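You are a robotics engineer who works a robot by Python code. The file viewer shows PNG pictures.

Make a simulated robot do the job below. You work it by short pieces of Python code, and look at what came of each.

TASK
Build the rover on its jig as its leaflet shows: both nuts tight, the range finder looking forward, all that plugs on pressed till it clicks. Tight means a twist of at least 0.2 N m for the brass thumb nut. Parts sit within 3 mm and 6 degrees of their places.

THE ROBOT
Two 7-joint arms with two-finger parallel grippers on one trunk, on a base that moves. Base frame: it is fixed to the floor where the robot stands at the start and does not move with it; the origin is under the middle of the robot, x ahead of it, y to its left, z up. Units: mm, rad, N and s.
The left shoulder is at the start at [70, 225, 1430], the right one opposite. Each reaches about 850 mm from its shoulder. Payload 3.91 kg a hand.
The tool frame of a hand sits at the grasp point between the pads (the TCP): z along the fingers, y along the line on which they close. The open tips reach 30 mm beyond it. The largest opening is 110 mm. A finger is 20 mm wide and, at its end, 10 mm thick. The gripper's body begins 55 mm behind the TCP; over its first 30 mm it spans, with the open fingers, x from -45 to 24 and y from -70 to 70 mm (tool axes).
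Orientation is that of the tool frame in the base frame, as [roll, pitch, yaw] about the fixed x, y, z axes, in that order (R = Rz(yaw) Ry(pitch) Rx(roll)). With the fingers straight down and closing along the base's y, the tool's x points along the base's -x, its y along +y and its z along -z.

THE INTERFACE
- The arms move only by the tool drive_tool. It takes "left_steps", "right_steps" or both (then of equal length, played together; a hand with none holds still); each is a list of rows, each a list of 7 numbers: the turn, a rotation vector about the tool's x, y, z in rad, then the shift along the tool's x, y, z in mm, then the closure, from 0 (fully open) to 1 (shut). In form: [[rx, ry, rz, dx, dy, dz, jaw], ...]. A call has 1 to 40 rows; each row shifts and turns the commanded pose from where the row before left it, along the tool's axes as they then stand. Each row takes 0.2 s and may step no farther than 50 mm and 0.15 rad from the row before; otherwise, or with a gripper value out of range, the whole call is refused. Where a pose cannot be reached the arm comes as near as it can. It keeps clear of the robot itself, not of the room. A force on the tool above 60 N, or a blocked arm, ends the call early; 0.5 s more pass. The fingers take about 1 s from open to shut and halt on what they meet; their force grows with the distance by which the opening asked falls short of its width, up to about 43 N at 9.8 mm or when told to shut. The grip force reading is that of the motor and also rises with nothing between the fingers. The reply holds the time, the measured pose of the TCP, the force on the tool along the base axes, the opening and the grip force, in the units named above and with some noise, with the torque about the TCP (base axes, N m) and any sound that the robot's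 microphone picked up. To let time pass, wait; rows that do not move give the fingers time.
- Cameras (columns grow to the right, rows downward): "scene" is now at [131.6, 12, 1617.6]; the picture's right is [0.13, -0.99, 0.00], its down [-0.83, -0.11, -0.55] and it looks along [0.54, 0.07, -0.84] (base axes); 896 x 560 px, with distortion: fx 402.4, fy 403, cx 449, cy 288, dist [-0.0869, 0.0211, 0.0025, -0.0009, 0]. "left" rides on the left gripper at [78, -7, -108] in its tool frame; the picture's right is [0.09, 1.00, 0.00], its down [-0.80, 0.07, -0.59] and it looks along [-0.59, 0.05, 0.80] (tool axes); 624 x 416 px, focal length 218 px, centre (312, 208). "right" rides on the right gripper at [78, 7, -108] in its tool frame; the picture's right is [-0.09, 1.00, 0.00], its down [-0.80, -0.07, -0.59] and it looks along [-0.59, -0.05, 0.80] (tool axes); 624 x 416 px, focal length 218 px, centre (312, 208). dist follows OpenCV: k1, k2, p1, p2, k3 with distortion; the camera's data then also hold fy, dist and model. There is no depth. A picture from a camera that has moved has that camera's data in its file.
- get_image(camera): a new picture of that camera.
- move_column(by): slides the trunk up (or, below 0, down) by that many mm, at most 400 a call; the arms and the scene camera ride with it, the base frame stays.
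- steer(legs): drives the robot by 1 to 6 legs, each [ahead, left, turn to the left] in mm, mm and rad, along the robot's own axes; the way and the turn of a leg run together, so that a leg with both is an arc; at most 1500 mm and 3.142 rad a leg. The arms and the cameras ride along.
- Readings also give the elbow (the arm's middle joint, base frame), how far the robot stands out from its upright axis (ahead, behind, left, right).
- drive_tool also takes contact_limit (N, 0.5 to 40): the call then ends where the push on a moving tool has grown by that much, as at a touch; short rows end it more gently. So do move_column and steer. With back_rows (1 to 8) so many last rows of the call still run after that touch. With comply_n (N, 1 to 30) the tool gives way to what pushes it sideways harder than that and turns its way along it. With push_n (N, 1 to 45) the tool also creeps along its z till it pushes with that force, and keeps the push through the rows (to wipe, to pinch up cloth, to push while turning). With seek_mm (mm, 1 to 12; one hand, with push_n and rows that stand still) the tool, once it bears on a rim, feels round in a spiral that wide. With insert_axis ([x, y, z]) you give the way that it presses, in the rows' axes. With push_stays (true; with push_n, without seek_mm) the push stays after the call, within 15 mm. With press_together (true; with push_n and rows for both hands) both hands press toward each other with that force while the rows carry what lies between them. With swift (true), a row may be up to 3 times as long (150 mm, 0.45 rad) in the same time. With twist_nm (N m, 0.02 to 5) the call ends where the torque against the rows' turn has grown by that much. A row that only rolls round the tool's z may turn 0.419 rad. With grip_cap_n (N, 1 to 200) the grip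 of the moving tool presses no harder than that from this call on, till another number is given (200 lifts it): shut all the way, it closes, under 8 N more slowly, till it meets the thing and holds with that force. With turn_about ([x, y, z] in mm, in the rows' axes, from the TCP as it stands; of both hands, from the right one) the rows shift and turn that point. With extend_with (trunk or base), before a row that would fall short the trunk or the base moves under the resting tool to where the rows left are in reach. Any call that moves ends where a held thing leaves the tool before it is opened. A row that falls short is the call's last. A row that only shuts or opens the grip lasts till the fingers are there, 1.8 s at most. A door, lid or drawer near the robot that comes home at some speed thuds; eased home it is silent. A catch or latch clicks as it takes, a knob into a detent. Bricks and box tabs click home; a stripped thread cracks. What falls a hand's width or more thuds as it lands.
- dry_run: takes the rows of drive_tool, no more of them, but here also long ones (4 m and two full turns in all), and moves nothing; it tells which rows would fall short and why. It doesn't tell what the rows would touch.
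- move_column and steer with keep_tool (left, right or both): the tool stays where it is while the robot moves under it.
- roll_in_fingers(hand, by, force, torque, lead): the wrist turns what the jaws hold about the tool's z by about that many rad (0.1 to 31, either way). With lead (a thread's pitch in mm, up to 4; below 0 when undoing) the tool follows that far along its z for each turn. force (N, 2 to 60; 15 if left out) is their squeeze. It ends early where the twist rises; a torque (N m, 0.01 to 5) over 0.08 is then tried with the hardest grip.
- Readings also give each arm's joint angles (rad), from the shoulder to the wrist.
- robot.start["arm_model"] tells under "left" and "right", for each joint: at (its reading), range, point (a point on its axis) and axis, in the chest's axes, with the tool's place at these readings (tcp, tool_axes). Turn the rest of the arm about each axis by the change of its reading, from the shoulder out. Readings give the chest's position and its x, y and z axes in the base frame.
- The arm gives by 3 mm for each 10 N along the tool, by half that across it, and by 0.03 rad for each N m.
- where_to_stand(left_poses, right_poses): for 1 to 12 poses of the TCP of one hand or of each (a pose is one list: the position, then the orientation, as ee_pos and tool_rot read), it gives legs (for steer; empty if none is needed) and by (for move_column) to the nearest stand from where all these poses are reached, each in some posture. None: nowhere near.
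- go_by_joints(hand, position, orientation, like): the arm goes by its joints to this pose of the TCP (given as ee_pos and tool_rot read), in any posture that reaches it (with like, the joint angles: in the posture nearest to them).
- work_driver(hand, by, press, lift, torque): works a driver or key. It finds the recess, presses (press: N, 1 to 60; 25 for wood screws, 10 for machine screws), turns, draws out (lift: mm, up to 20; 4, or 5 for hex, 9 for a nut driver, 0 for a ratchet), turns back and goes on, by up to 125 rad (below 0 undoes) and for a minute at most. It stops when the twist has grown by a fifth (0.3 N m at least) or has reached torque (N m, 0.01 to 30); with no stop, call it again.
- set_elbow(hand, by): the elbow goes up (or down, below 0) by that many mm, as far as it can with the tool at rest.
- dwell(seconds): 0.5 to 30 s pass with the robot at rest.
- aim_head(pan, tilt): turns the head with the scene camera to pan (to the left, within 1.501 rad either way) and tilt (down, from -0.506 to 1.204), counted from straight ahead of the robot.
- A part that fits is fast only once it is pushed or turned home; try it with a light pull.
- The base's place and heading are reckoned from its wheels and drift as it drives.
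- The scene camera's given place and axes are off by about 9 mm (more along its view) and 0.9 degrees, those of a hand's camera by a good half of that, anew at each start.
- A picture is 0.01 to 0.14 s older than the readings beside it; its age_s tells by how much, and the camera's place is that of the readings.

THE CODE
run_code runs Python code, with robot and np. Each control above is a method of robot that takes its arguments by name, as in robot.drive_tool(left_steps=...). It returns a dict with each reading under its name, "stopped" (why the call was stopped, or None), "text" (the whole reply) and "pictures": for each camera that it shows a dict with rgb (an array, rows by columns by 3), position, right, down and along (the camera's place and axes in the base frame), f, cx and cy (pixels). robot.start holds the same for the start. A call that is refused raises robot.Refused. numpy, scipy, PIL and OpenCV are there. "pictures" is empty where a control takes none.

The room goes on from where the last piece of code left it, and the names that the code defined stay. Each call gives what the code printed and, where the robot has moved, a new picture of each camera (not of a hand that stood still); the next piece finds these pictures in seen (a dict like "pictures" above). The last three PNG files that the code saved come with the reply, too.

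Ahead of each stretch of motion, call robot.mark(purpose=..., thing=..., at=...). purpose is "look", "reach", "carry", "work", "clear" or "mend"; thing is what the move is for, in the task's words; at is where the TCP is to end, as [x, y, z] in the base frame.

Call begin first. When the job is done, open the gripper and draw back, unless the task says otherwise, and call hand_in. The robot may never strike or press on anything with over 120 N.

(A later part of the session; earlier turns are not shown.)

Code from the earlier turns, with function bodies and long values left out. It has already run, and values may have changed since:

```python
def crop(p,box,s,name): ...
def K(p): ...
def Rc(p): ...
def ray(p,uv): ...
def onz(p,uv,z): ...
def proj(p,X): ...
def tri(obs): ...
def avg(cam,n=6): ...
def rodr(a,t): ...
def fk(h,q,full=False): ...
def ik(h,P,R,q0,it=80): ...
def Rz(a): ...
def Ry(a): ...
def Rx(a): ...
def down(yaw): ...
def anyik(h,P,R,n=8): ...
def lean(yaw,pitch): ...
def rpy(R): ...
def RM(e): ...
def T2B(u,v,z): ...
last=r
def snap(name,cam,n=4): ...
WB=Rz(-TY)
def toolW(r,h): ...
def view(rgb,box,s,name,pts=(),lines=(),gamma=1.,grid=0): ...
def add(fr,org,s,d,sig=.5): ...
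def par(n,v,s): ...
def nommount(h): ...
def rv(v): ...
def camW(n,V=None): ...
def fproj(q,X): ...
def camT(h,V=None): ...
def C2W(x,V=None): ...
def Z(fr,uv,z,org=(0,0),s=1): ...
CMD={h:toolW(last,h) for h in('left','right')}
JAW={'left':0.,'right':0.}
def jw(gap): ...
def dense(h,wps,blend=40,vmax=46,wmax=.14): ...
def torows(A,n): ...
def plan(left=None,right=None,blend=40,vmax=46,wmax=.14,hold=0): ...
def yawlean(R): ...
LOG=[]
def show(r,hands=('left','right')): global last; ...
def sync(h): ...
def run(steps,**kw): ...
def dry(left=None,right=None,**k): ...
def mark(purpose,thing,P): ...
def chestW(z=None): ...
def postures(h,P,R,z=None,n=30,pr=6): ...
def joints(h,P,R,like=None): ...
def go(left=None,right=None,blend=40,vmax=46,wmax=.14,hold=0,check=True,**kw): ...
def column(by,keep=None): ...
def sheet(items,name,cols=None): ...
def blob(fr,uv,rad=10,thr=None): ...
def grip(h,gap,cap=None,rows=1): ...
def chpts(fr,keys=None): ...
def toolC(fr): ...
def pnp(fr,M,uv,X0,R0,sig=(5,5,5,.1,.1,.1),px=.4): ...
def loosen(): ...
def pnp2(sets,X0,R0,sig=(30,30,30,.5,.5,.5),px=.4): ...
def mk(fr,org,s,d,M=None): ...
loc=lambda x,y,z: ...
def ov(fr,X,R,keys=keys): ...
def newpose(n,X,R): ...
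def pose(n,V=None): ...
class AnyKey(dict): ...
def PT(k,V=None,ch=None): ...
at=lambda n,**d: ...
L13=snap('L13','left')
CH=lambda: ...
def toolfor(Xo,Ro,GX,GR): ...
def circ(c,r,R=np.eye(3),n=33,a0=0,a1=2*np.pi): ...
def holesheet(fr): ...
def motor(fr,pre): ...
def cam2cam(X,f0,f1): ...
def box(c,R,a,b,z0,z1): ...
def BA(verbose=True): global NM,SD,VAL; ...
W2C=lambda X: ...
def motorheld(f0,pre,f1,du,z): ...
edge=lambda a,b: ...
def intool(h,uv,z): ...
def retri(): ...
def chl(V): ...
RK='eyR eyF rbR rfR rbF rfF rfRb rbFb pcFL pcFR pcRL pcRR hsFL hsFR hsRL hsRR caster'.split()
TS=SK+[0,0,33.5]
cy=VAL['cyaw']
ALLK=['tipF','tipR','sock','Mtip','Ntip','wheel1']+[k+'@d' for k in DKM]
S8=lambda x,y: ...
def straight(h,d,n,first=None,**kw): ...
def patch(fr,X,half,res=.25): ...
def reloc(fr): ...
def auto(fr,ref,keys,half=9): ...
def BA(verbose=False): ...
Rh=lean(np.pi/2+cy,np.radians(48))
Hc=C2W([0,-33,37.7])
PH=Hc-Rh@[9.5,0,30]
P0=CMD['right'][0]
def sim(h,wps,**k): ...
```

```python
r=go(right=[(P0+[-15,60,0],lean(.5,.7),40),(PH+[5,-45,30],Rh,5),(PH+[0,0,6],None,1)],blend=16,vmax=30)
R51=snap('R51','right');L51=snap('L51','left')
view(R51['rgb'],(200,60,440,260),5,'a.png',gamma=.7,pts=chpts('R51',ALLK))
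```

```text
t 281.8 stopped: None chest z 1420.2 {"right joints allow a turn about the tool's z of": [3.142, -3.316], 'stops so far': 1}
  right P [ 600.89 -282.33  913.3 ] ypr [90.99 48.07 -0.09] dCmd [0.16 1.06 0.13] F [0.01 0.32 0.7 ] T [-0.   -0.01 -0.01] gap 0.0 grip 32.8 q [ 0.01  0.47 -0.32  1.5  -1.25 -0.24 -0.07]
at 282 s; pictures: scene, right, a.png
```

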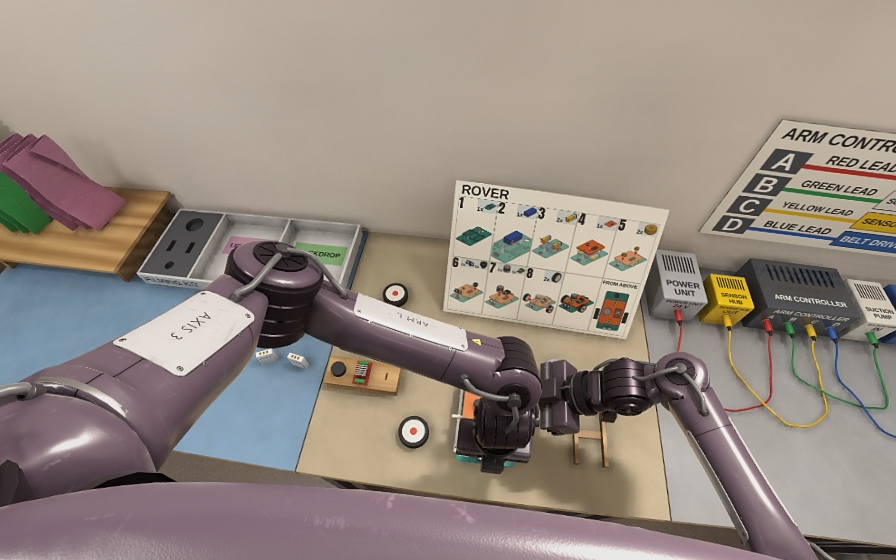

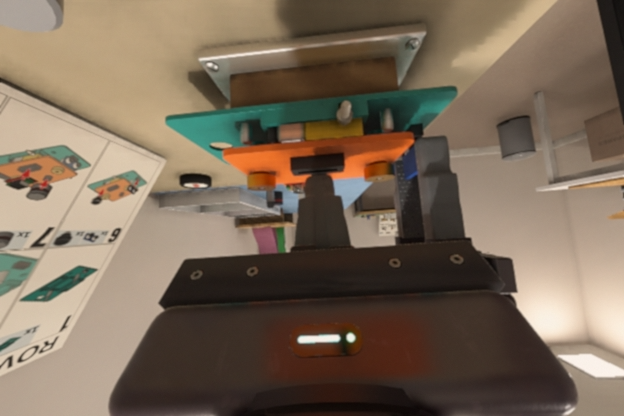

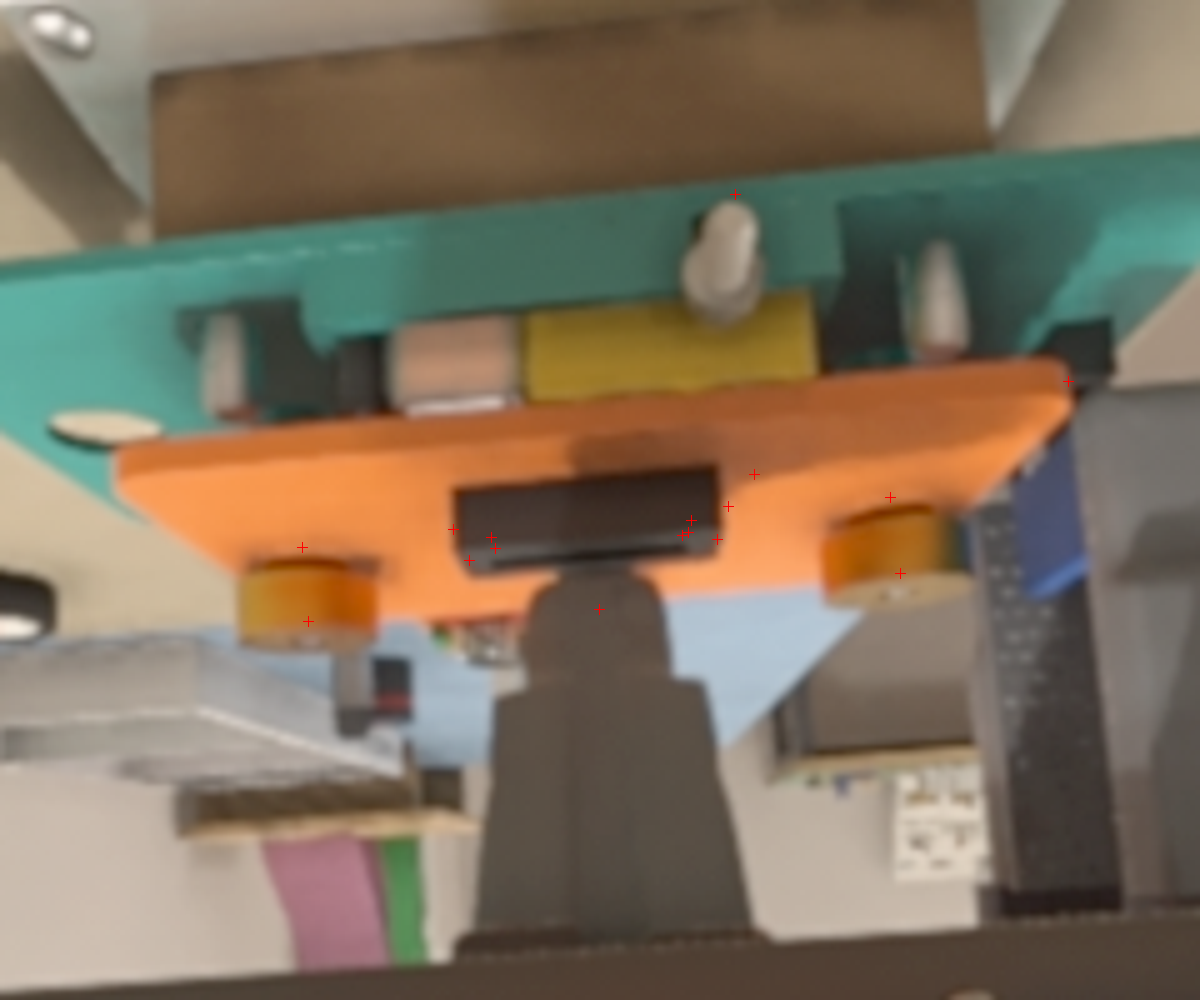

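```python
add('R51',(200,60),5,dict(at('d',SFR=(722,524),SRR=(454,546),SFL=(714,556),SRL=(467,576)),tipF=(895,594),tipR=(309,641),hole=(105,427),Mtip=(733,221)),.5)
mark('work','rover',PH)
ax=CMD['right'][1].T@[0,0,-1.]
try:
    r=run({'right_steps':[[0.]*6+[JAW['right']]]*4},push_n=15,insert_axis=ax.tolist(),push_stays=True)
except robot.Refused as e: print(e)
R52=snap('R52','right');L52=snap('L52','left');auto('L52','L48',['tipF','Peg@d','Ntip','Mtip','wheel1'])
Pt,Rt=toolC('L52');print('slot in tool',Rt.T@(PT('sock')-Pt))
view(R52['rgb'],(200,60,440,260),5,'a.png',gamma=.7)
```

```text
t 282.8 stopped: None chest z 1419.8 {'left_mean force': [-0.53, -0.73, 0.72], 'right_mean force': [0.01, -0.25, 10.3], 'right_still pressing with': 15, "right joints allow a turn about the tool's z of": [3.142, -3.316], 'stops so far': 1}
  right P [ 601.52 -281.18  907.  ] ypr [91.33 48.7  -0.55] dCmd [ 0.79  2.21 -6.17] F [-0.87  0.53 16.7 ] T [ 0.28 -0.03  0.03] gap 0.0 grip 33.8 q [ 0.02  0.47 -0.32  1.47 -1.24 -0.22 -0.1 ]
skip Mtip 0.6107517
reloc L52 [-2.05  0.9  -1.64] res [[0.1, -0.3], [-0.1, 0.2], [-0.1, 0.2], [-0.0, -0.3]]
slot in tool [ 0.57 -0.27 40.84]
at 283 s; pictures: scene, right, a.png
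```

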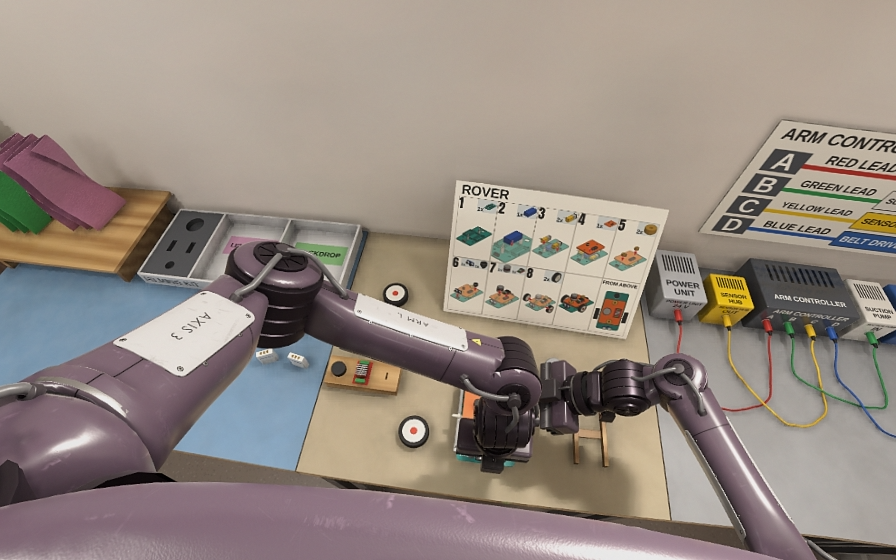

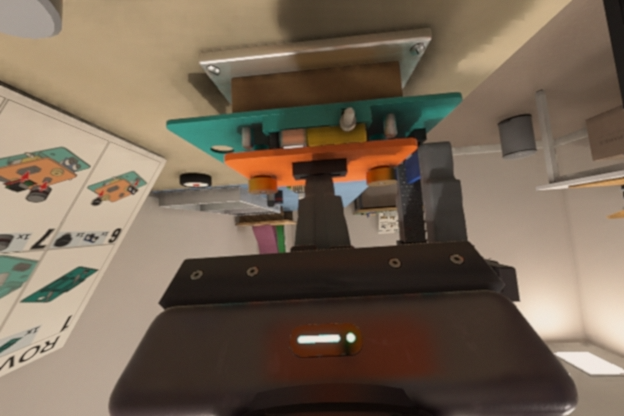

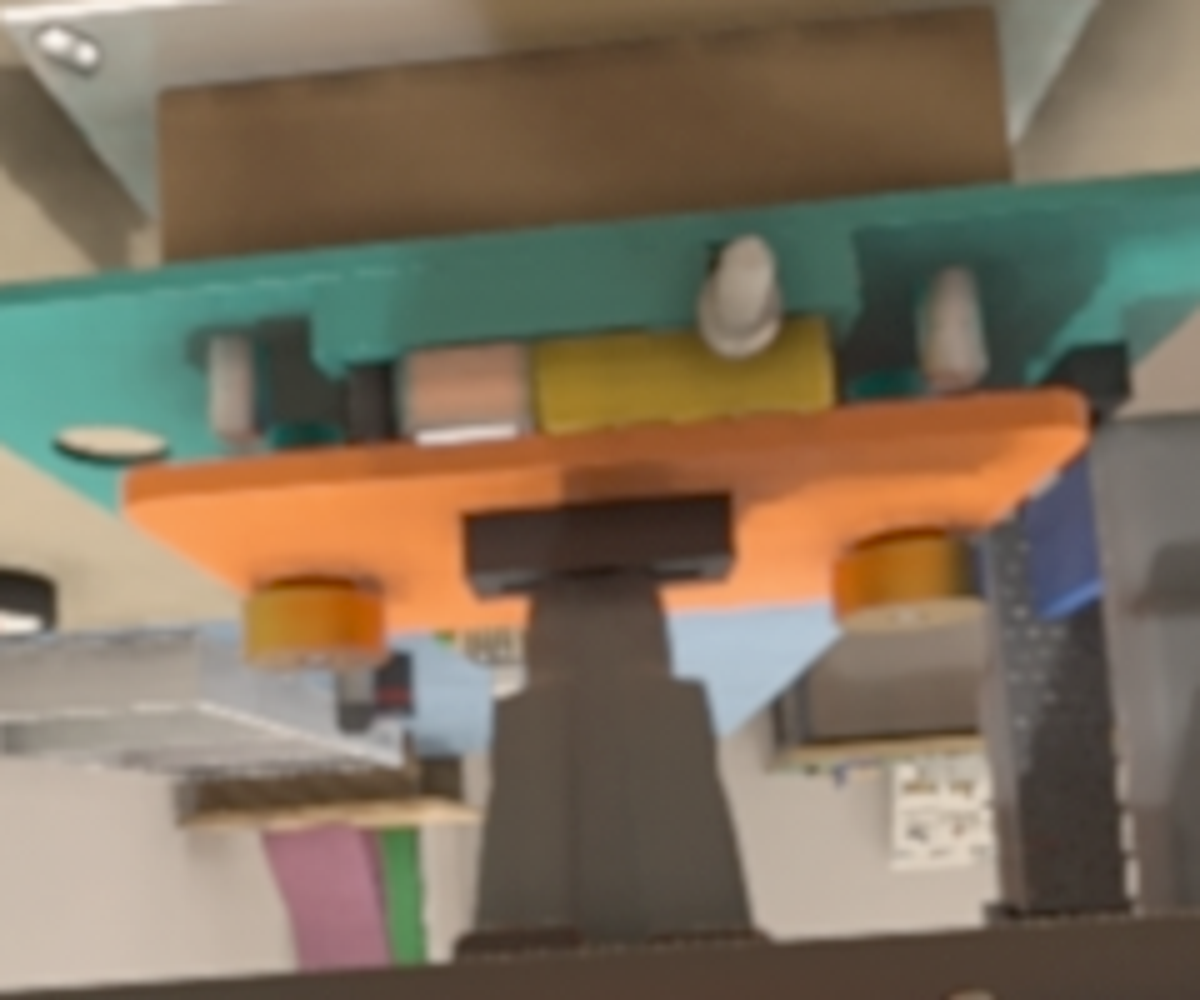

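```python
mark('work','range finder',TS)
r=run({'left_steps':[[0.]*6+[1.]]*3},push_n=25,seek_mm=2.5)
show(r,['right'])
L53=snap('L53','left');R53=snap('R53','right');auto('L53','L48',['tipF','Peg@d','Ntip','wheel1'])
Pt,Rt=toolC('L53');print('slot in tool',Rt.T@(PT('sock')-Pt))
sheet([('L53',(252,120,372,225),5.5,dict(gamma=.6)),('R53',(360,85,480,200),5.5,dict(gamma=.6))],'a.png')
```

```text
t 285.2 stopped: stopped in row 3 (left hand): it sank and bears again, or is held from two sides; the commanded pose is now the measured one chest z 1419.8 {'left_mean force': [-1.68, 0.43, 5.91], 'right_mean force': [-0.54, 1.21, 12.87], 'right_still pressing with': 15, "left joints allow a turn about the tool's z of": [2.967, -6.283], 'the left tool went since the first touch': [-0.6, 0.5, -0.7], 'heard': 'snap', 'stops so far': 1, 'stopped in row 3 (left hand)': 'it sank and bears again, or is held from two sides; the commanded pose is now the measured one'}
  left P [ 514.7  -236.85  886.5 ] ypr [-179.46   -0.      0.15] dCmd [-0.99  1.1  -6.4 ] F [-2.4   1.29  1.1 ] T [-0.04  0.04 -0.03] gap 43.6 grip 42.9 q [ 1.02  0.06 -1.94  1.51 -1.13 -0.53 -0.13]
t 285.2 stopped: stopped in row 3 (left hand): it sank and bears again, or is held from two sides; the commanded pose is now the measured one chest z 1419.8 {'left_mean force': [-1.68, 0.43, 5.91], 'right_mean force': [-0.54, 1.21, 12.87], 'right_still pressing with': 15, "left joints allow a turn about the tool's z of": [2.967, -6.283], 'the left tool went since the first touch': [-0.6, 0.5, -0.7], 'heard': 'snap', 'stops so far': 1, 'stopped in row 3 (left hand)': 'it sank and bears again, or is held from two sides; the commanded pose is now the measured one'}
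  right P [ 601.15 -277.75  905.9 ] ypr [91.39 49.05 -0.38] dCmd [-0.36  3.42 -1.1 ] F [-2.23  4.73 14.9 ] T [0.36 0.04 0.05] gap 0.0 grip 33.3 q [ 0.02  0.46 -0.33  1.45 -1.23 -0.21 -0.1 ]
skip tipF 0.72999924
reloc L53 [-2.12  0.09 -1.24] res [[-0.0, -0.0], [-0.1, 0.3], [0.2, -0.4]]
slot in tool [ 1.21  0.22 33.75]
at 285 s; pictures: scene, right, left, a.png
```

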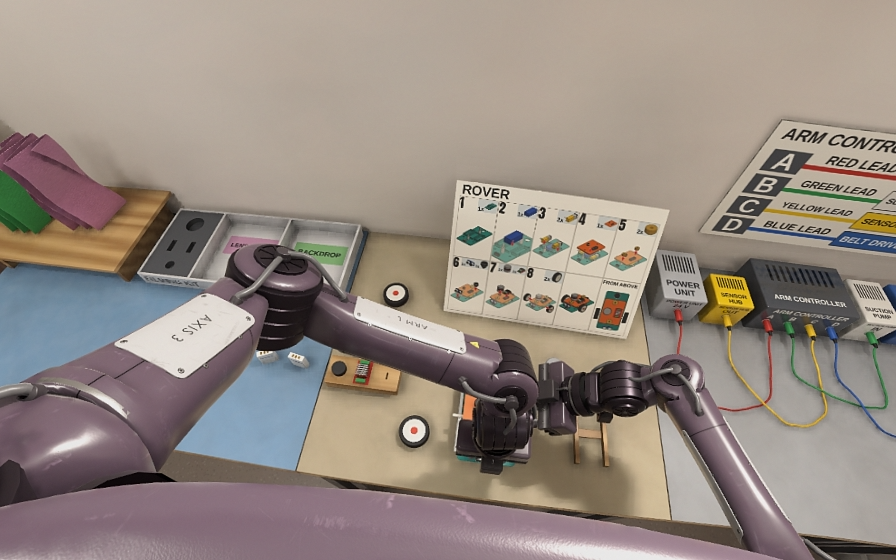

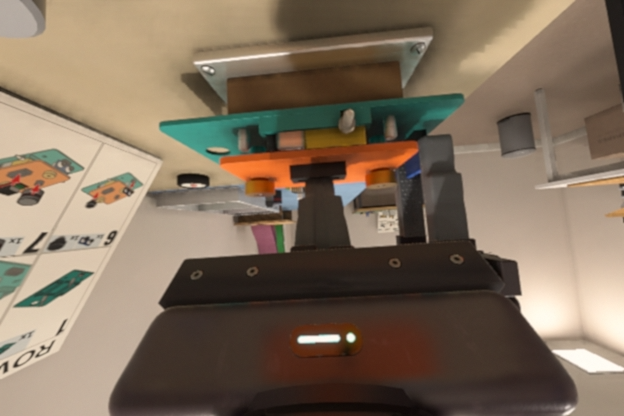

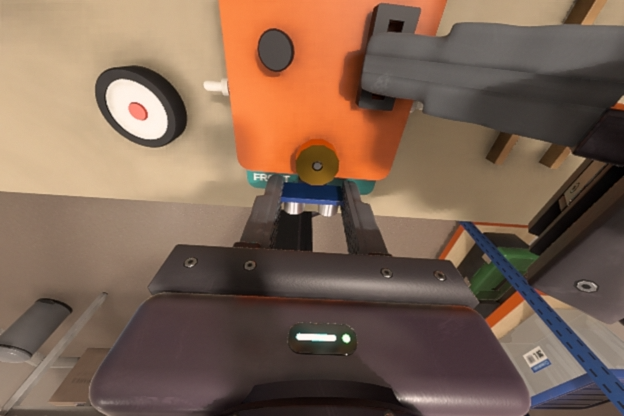

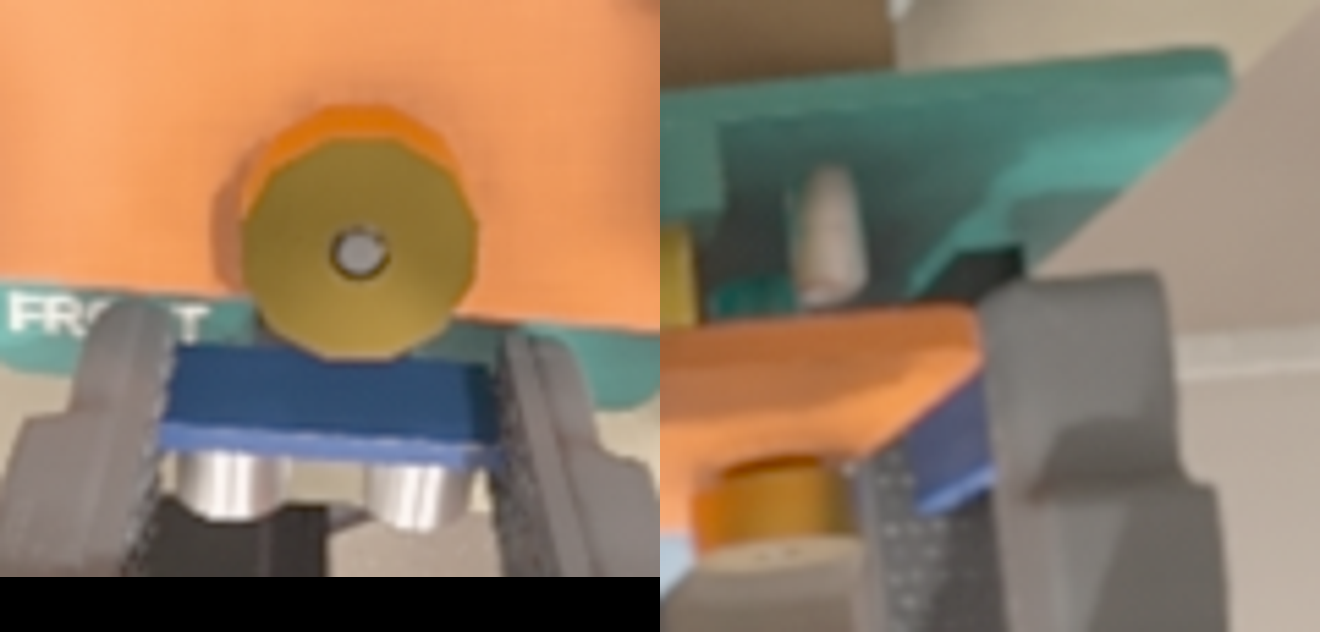

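```python
def pull(h,d=1.5,axis=(0,0,1)):
    a=-np.array(axis,float)*d/2;j=JAW[h]
    r=run({h+'_steps':[[0,0,0]+a.tolist()+[j]]*2+[[0.]*6+[j]]*3})
    print('pull force along axis',(CMD[h][1].T@WB@r[h+'_mean force'])@np.array(axis,float));return r
r=pull('left',1.7)
```

```text
t 286.2 stopped: None chest z 1420.0 {'left_mean force': [-1.93, -0.66, -2.56], 'right_mean force': [-4.01, 4.71, 14.57], 'right_still pressing with': 15, "left joints allow a turn about the tool's z of": [2.967, -6.283], 'stops so far': 1}
  left P [ 514.7  -236.85  886.5 ] ypr [-179.46   -0.      0.15] dCmd [ 0.  -0.  -1.7] F [-2.1  -0.52 -2.5 ] T [-0.01  0.04  0.02] gap 43.6 grip 43.0 q [ 1.02  0.06 -1.94  1.51 -1.13 -0.53 -0.13]
pull force along axis 2.5598565711398806
at 286 s; pictures: scene
```

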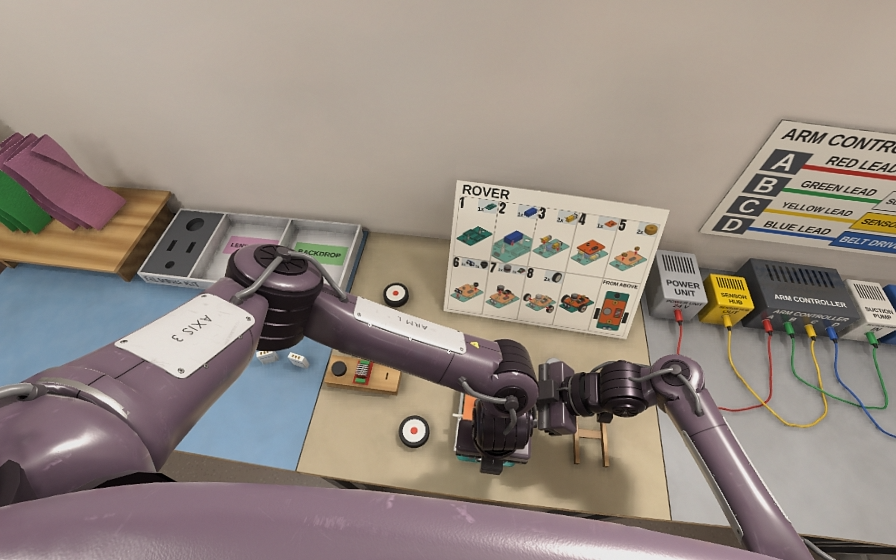

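```python
P,Rc_=CMD['left']
mark('clear','range finder',P+[0,0,42])
grip('left',54)
r=go(left=[(P+[0,0,42],)],vmax=21)
L54=snap('L54','left');R54=snap('R54','right')
sheet([('L54',(252,100,372,205),5.5,dict(gamma=.6)),('R54',(360,85,480,200),5.5,dict(gamma=.6))],'a.png')
assert abs(last['left_wrist_force'][2])<2
BA(True)
CA=PT('caster');G=CA+[0,0,21.5];CMD['left']=toolC('L54')
mark('reach','caster',G)
r=go(left=[([560,-100,928],down(np.radians(-165)),44),(G+[0,-10,48],down(np.radians(-145))),(G+[0,0,24],)],blend=16)
L55=snap('L55','left')
view(L55['rgb'],(240,110,400,240),7,'b.png',gamma=.7,pts=chpts('L55',RK[8:]),lines=[fproj(camW('L55'),circ(CA,15))])
```

```text
t 287.2 stopped: None chest z 1420.3 {'left_mean force': [-0.81, -0.01, -0.64], 'right_mean force': [-3.76, 4.36, 14.69], 'right_still pressing with': 15, "left joints allow a turn about the tool's z of": [2.967, -6.283], 'stops so far': 1}
  left P [ 514.81 -237.42  889.  ] ypr [-179.46   -0.      0.15] dCmd [ 0.11 -0.58  0.8 ] F [ 0.75 -0.27  0.7 ] T [-0.02  0.02 -0.01] gap 53.7 grip 0.0 q [ 1.02  0.06 -1.93  1.51 -1.14 -0.53 -0.13]
t 288.7 stopped: None chest z 1420.3 {'right_still pressing with': 15, "left joints allow a turn about the tool's z of": [3.316, -3.142], 'stops so far': 1}
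  left P [ 515.55 -237.16  928.9 ] ypr [-179.46   -0.      0.15] dCmd [ 0.85 -0.31 -1.3 ] F [-0.51 -0.24 -0.2 ] T [-0.    0.02 -0.02] gap 53.7 grip 0.1 q [ 1.07  0.07 -1.87  1.62 -1.25 -0.52 -0.03]
rms px 0.32 [('L0', 'lidar', [-0.1, 1.3]), ('R0', 'sock', [0.5, 1.5]), ('R2', 'lidar', [0.5, 1.1]), ('L6', 'dkPeg', [1.5, 0.4]), ('R33', 'SFL@d', [1.1, -0.5])]
cu=600.2 cv=-234.4 cz=842.7 shx=52.0 shz=23.2 tipz=41.6 pFx=-51.7 pRx=52.2 py=35.0 pz=14.3 sockx=-83.8 sockz=10.2 holex=88.0 bF=-35.9 bR=36.5 by=16.7 bz=8.3 mF=-33.6 mR=33.8 mi=28.5 mo=50.8 mz=10.4 cyaw=0.0117 gw=9.3 gz=30.0 gx=-0.0 sx=23.6 sz=-64.1 sy1=25.1 sy2=45.7 scene_t0=-1.3 scene_r0=0.0032 scene_t1=-0.6 scene_r1=0.0065 scene_t2=-0.4 scene_r2=-0.0055 left_t0=-1.1 left_r0=-0.0003 left_t1=-5.1 left_r1=0.0040 left_t2=-11.6 left_r2=0.0029 right_t0=-5.4 right_r0=0.0006 right_t1=-3.8 right_r1=-0.0042 right_t2=-8.6 right_r2=0.0062 st0x=3.4 st0y=-3.7 st0a=0.0064 @ax0=-1.9 @aa0=-0.0085 @ax1=0.2 @aa1=-0.0090 @ax2=2.1 @aa2=-0.0049 gy=56.1 @dx0=0.6 @da0=0.0015 @dx1=0.3 @da1=-0.0007 @dx2=1.1 @da2=-0.0041
{'nut2': [504.4, -531.3, 813.7], 'dkF': [541.0, -438.4, 818.2], 'dkR': [644.6, -436.3, 818.4], 'dkPeg': [592.4, -413.7, 829.1], 'lidar': [714.1, -361.4, 830.9], 'wheel1': [550.1, -95.9, 818.4], 'caster': [646.3, 77.6, 835.6], 'nut1': [849.0, -67.7, 813.2], 'wheel2': [851.8, 3.9, 819.1], 'BNRb': [923.2, 20.5, 800.3], 'BNLb': [927.2, 49.1, 800.4], 'BNR': [923.1, 19.9, 819.8], 'BNL': [926.9, 49.2, 820.3], 'BFR': [989.1, 10.6, 820.0], 'BFL': [993.3, 39.8, 819.8], 'm2a': [743.3, -491.6, 819.9], 'm2b': [741.6, -472.2, 820.8], 'm2c': [778.9, -469.7, 821.0], 'm2d': [779.4, -488.0, 822.0], 'g1': [821.1, -443.2, 811.3], 'g2': [823.1, -362.7, 811.9], 'g3': [826.3, -282.1, 811.8], 'g4': [828.9, -201.9, 811.9], 'lfR': [813.9, -531.9, 804.9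], 'lfL': [829.3, -112.7, 805.4], 'm2bb': [714.8, -446.3, 826.0], 'm2tip': [765.5, -450.9, 811.3], 'm1a': [505.0, 66.7, 828.2], 'm1b': [523.0, 72.1, 821.9], 'm1c': [540.1, 37.6, 820.7], 'm1d': [523.1, 30.6, 822.4], 'sFR': [574.2, -473.1, 828.6], 'sFL': [573.5, -456.1, 827.8], 'sRL': [613.1, -454.8, 828.2], 'sRR': [613.3, -472.4, 828.2], 'tFR': [578.7, -467.4, 828.5], 'tFL': [578.8, -461.5, 828.8], 'tRL': [608.6, -460.5, 828.7], 'tRR': [608.5, -467.3, 827.8], 'Ma': [606.7, -264.2, 864.3], 'Mb': [606.6, -283.3, 863.7], 'Mc': [568.6, -283.5, 864.7], 'Md': [568.7, -264.9, 865.5], 'Mtip': [581.5, -303.6, 854.6], 'Na': [590.7, -184.5, 830.3], 'Nb': [591.4, -207.6, 830.3], 'Nc': [545.2, -208.4, 830.4], 'Nd': [544.3, -185.5, 830.3], 'Ntip': [579.3, -165.7, 855.1], 'eyR': [661.7, -36.5, 837.1], 'eyF': [635.7, -36.2, 837.0], 'rbR': [670.8, -20.8, 846.5], 'rfR': [671.0, -24.2, 846.5], 'rbF': [626.3, -20.7, 847.0], 'rfF': [626.2, -23.9, 846.8], 'rfRb': [670.9, -25.0, 826.2], 'pcFR': [622.9, 11.7, 826.4], 'pcRL': [672.1, 44.2, 826.2], 'pcRR': [672.5, 12.4, 826.3], 'hsRL': [658.4, 39.3, 842.1], 'hsRR': [658.8, 17.0, 842.4], 'hsFR': [636.5, 16.8, 842.7], 'hsFL': [636.1, 39.4, 842.6], 'rbFb': [626.4, -20.5, 825.2], 'pcFL': [622.3, 43.7, 826.0], 'rbRb': [670.3, -19.8, 826.6]}
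t 291.7 stopped: None chest z 1419.7 {'right_still pressing with': 15, "left joints allow a turn about the tool's z of": [2.967, -3.665], 'stops so far': 1}
  left P [645.64  77.26 879.9 ] ypr [-144.85   -0.      0.44] dCmd [-0.69 -0.39 -1.23] F [-0.64  0.87 -0.3 ] T [0.01 0.01 0.02] gap 44.2 grip 0.2 q [ 1.1   0.85 -1.85  1.52 -0.9  -0.28 -0.35]
at 292 s; pictures: scene, left, a.png, b.png
```

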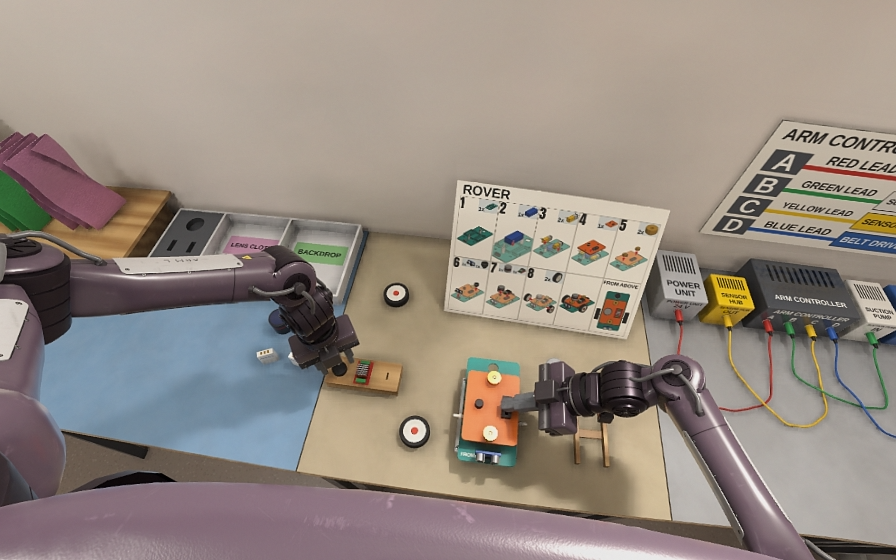

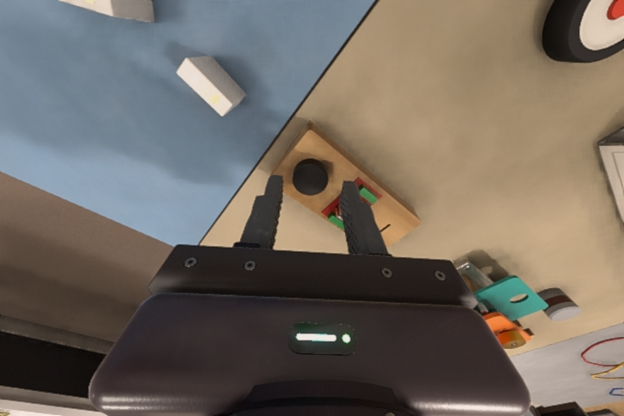

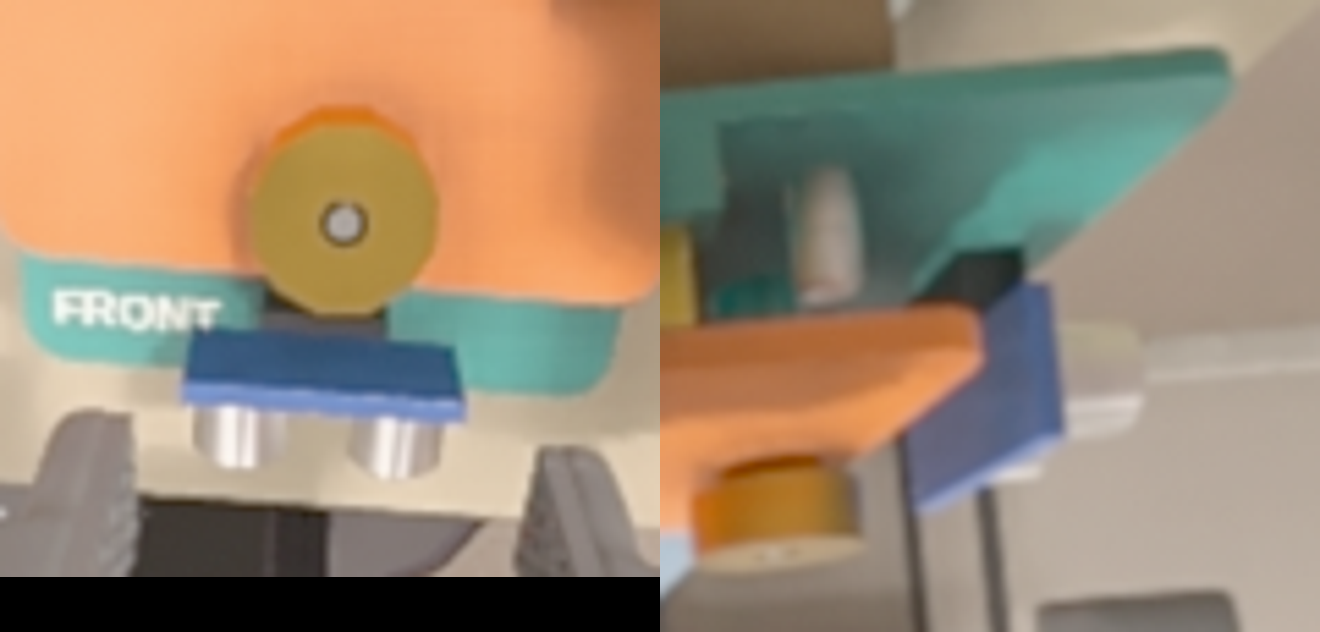

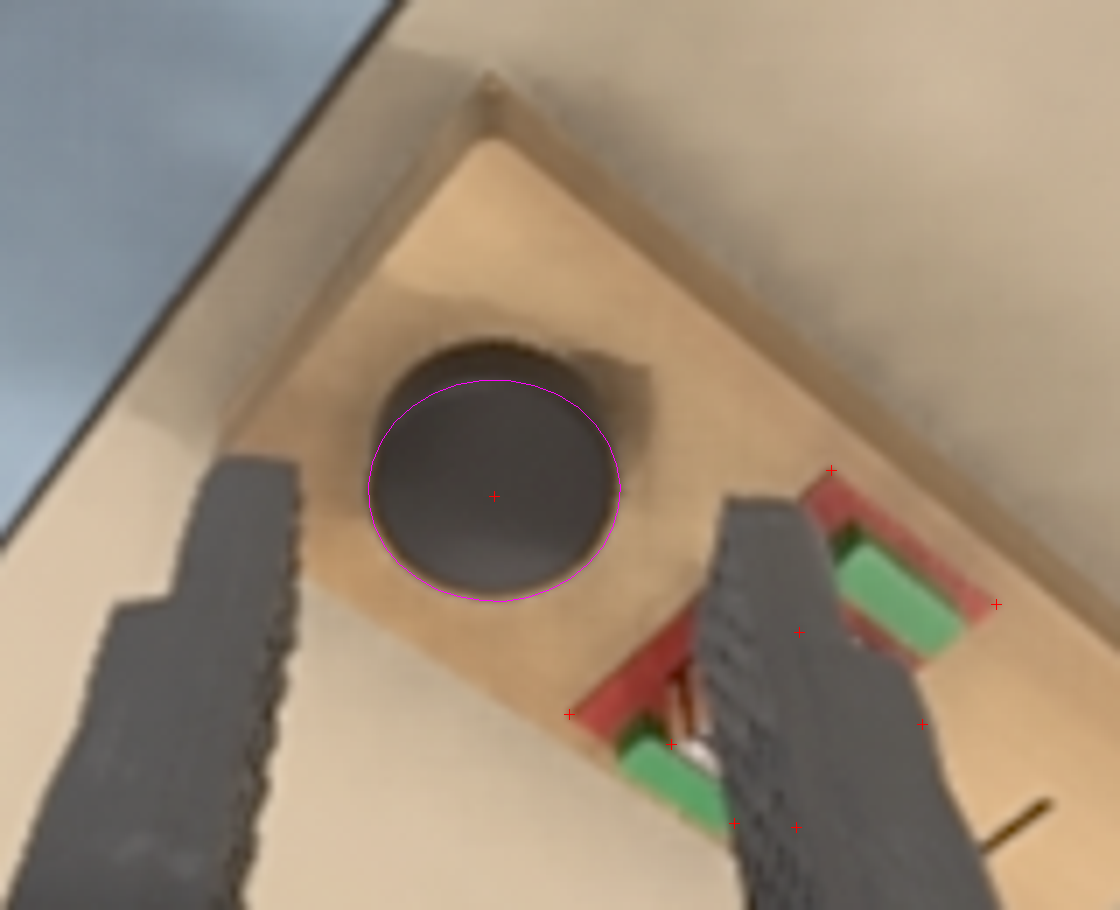

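```python
CMD['left']=toolC('L55');G=CA+[0.3,0.2,21.3]
r=go(left=[(G+[0,0,13],down(np.radians(-145)),39),(G,)],vmax=10,blend=4)
L56=snap('L56','left')
grip('left',0,200)
assert 26<last['left_finger_gap']<32
HO=PT('hole');TC=HO+[0,0,32]
mark('carry','caster',TC)
P,Rc_=CMD['left']
r=go(left=[(P+[0,0,34],)],vmax=9)
L57=snap('L57','left');q=camT('left')
sheet([('L56',(260,140,365,240),6,dict(gamma=.6,lines=[fproj(q,circ([0,0,21.3],15))])),('L57',(260,140,365,240),6,dict(gamma=.6,lines=[fproj(q,circ([0,0,21.3],15))]))],'a.png')
print(toolC('L56')[0]-CA)
```

```text
t 292.7 stopped: None chest z 1420.1 {'right_still pressing with': 15, "left joints allow a turn about the tool's z of": [2.967, -6.283], 'stops so far': 1}
  left P [645.48  77.11 859.2 ] ypr [-144.91   -0.06   -0.09] dCmd [-1.14 -0.73  2.27] F [-0.79  0.18  0.  ] T [-0.   -0.01 -0.02] gap 40.7 grip 0.0 q [ 1.08  0.81 -1.9   1.45 -0.85 -0.26 -0.36]
t 293.7 stopped: None chest z 1420.1 {'left_mean force': [-0.13, 0.1, 0.01], 'right_mean force': [-3.12, 2.53, 15.29], 'right_still pressing with': 15, "left joints allow a turn about the tool's z of": [2.967, -6.283], 'stops so far': 1}
  left P [645.24  76.45 857.7 ] ypr [-144.91   -0.06   -0.09] dCmd [-1.37 -1.39  0.77] F [-0.4   0.36  0.1 ] T [0.01 0.05 0.  ] gap 28.0 grip 43.1 q [ 1.07  0.81 -1.9   1.45 -0.85 -0.26 -0.36]
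t 295.0 stopped: None chest z 1420.1 {'right_still pressing with': 15, "left joints allow a turn about the tool's z of": [2.967, -3.665], 'stops so far': 1}
  left P [645.15  75.31 892.5 ] ypr [-145.03   -0.06   -0.09] dCmd [-1.46 -2.52  1.57] F [-0.03  0.22 -0.6 ] T [0.03 0.01 0.  ] gap 28.0 grip 43.0 q [ 1.13  0.87 -1.87  1.56 -0.93 -0.28 -0.32]
[ 0.92  0.41 22.97]
at 295 s; pictures: scene, left, a.png
```

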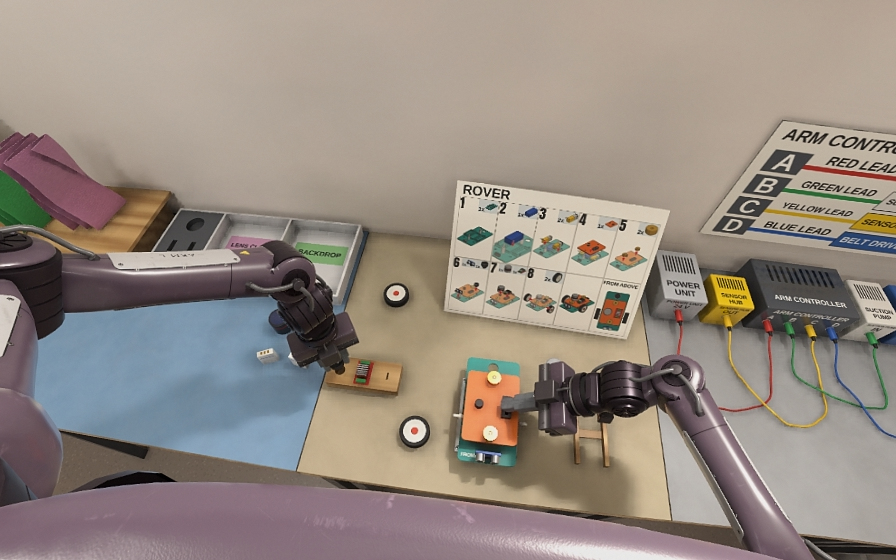

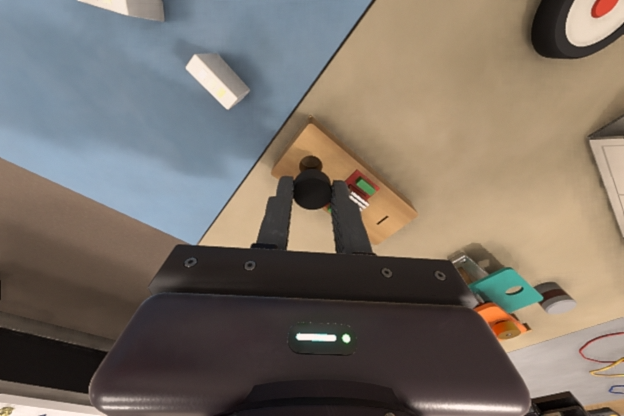

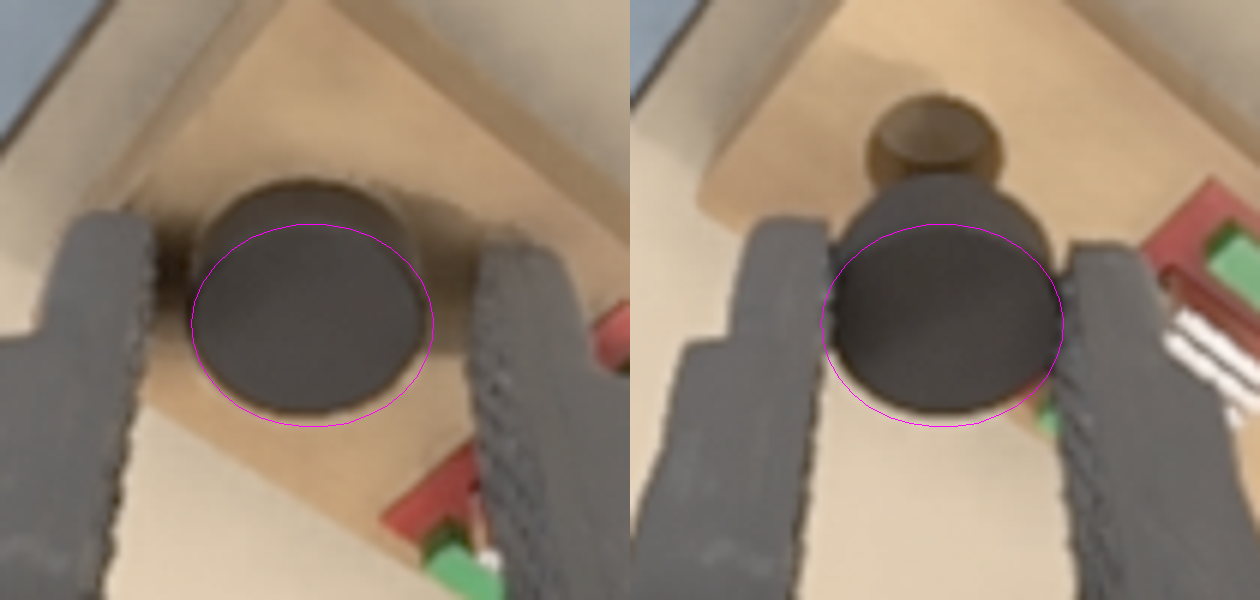

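```python
CMD['left']=toolC('L57')
r=go(left=[([690,-90,925],down(np.radians(-168))),(HO+[4,15,82],down(-np.pi+cy)),(HO+[0,0,66],)],blend=16)
L58=snap('L58','left',6);R58=snap('R58','right')
sheet([('L58',(240,120,400,250),5,dict(gamma=.6,pts=chpts('L58',ALLK),lines=[fproj(camW('L58'),circ(HO,10))])),('R58',(140,100,270,230),5,dict(gamma=.6))],'a.png')
```

```text
t 297.3 stopped: None chest z 1419.8 {'right_still pressing with': 15, "left joints allow a turn about the tool's z of": [2.967, -4.712], 'stops so far': 1}
  left P [ 686.55 -234.21  909.5 ] ypr [-179.06    0.06   -0.03] dCmd [-1.66 -0.81  0.81] F [-0.25  0.2  -0.3 ] T [-0.03  0.    0.01] gap 28.0 grip 42.8 q [ 1.17 -0.05 -1.86  1.01 -1.13 -0.21 -0.49]
at 297 s; pictures: scene, left, a.png
```

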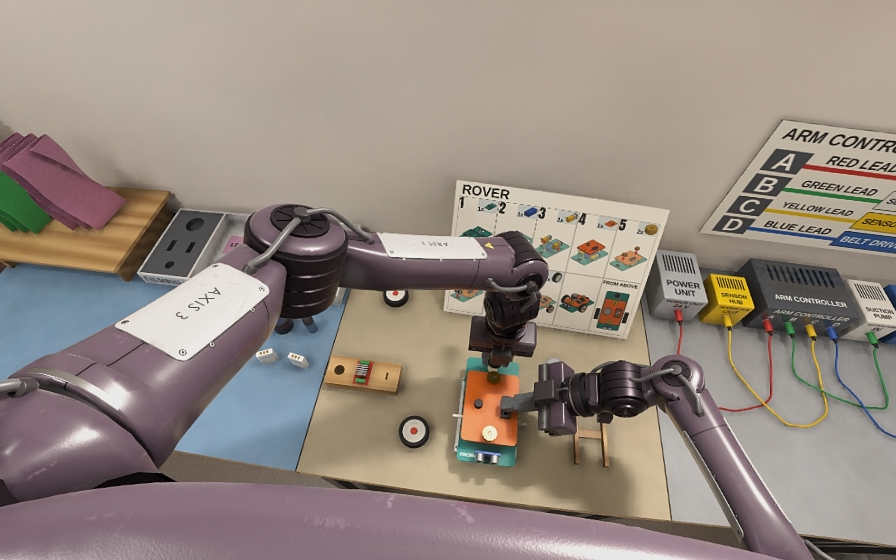

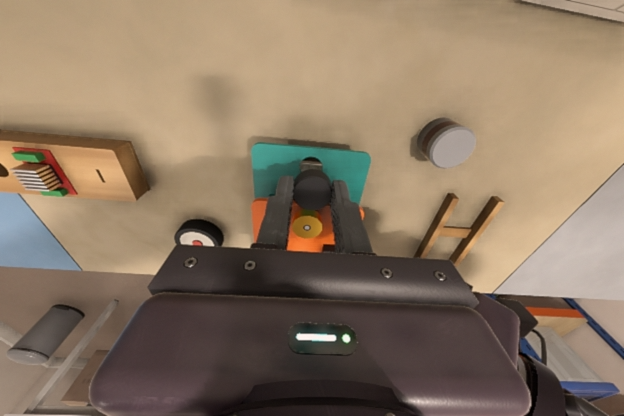

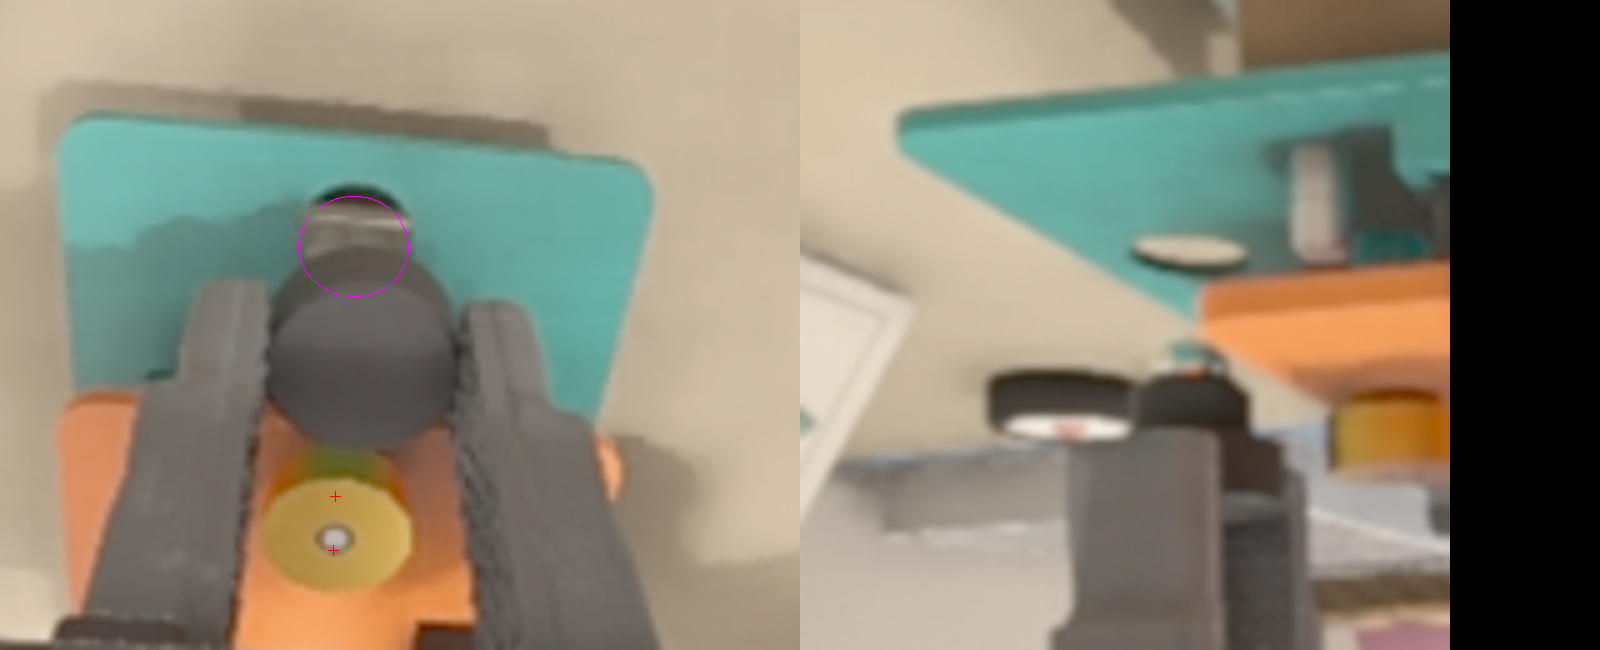

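```python
hp=fproj(camW('L58'),HO)[0]+np.array([3,-12])/5
add('L58',(0,0),1,dict(hole=hp),.35);add('L58',(240,120),5,dict(tipR=(335,538)),.3);reloc('L58')
Pt,Rt=toolC('L58');ht=Rt.T@(HO-Pt);print(ht,yawlean(Rt))
print('side view',W2C(tri([(camW('R58'),(140+(1190-800)/5,100+253/5)),(camW('L58'),hp)])[0]),[ (lambda o,v:W2C(o+v*(HO[1]-o[1])/v[1]))(camW('R58')['position'],ray(camW('R58'),(140+(x-800)/5,100+y/5))) for x,y in[(1190,253),(1193,345),(1192,405)]])
d=ht[:2]-[.4,0];assert np.abs(d).max()<3.5
j=1.
r=run({'left_steps':[[0,0,0,d[0]/2,d[1]/2,3,j]]*2+[[0,0,0,0,0,2.2,j]]*13},contact_limit=4)
L59=snap('L59','left');R59=snap('R59','right');auto('L59','L58',['tipR','lidar'],half=16)
sheet([('L59',(240,120,400,250),5,dict(gamma=.6,pts=chpts('L59',ALLK),lines=[fproj(camW('L59'),circ(HO,10))])),('R59',(140,100,270,230),5,dict(gamma=.6))],'a.png')
Pt,Rt=toolC('L59');print(Rt.T@(HO-Pt))
```

```text
reloc L58 [-1.73  0.11  0.9 ] res [[-0.2, 0.1], [0.1, 0.0]]
[ 0.94 -0.77 65.97] [-179.05   -0.02   -0.23]
side view [87.71 -0.1  -0.39] [array([87.54,  0.01, -0.32]), array([87.55,  0.01, 16.52]), array([88.09, -0.  , 27.33])]
t 300.2 stopped: stopped in row 12 (left hand): the force on the tool changed by as much as was asked; the commanded pose now lies on the row's line, as far along as the tool got chest z 1419.8 {'right_still pressing with': 15, "left joints allow a turn about the tool's z of": [2.967, -4.887], 'stops so far': 1, 'stopped in row 12 (left hand)': "the force on the tool changed by as much as was asked; the commanded pose now lies on the row's line, as far along as the tool got"}
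  left P [ 688.72 -234.67  885.8 ] ypr [-179.57   -0.11   -0.15] dCmd [-0.03 -2.05 11.7 ] F [-1.32  0.47  0.8 ] T [0.02 0.02 0.  ] gap 28.0 grip 43.0 q [ 1.13 -0.09 -1.89  0.91 -1.08 -0.19 -0.55]
skip tipR 0.19128196
reloc L59 [-0.5  -0.03  0.21] res [[-0.0, 0.0]]
[ 0.19 -0.89 42.47]
at 300 s; pictures: scene, left, a.png
```

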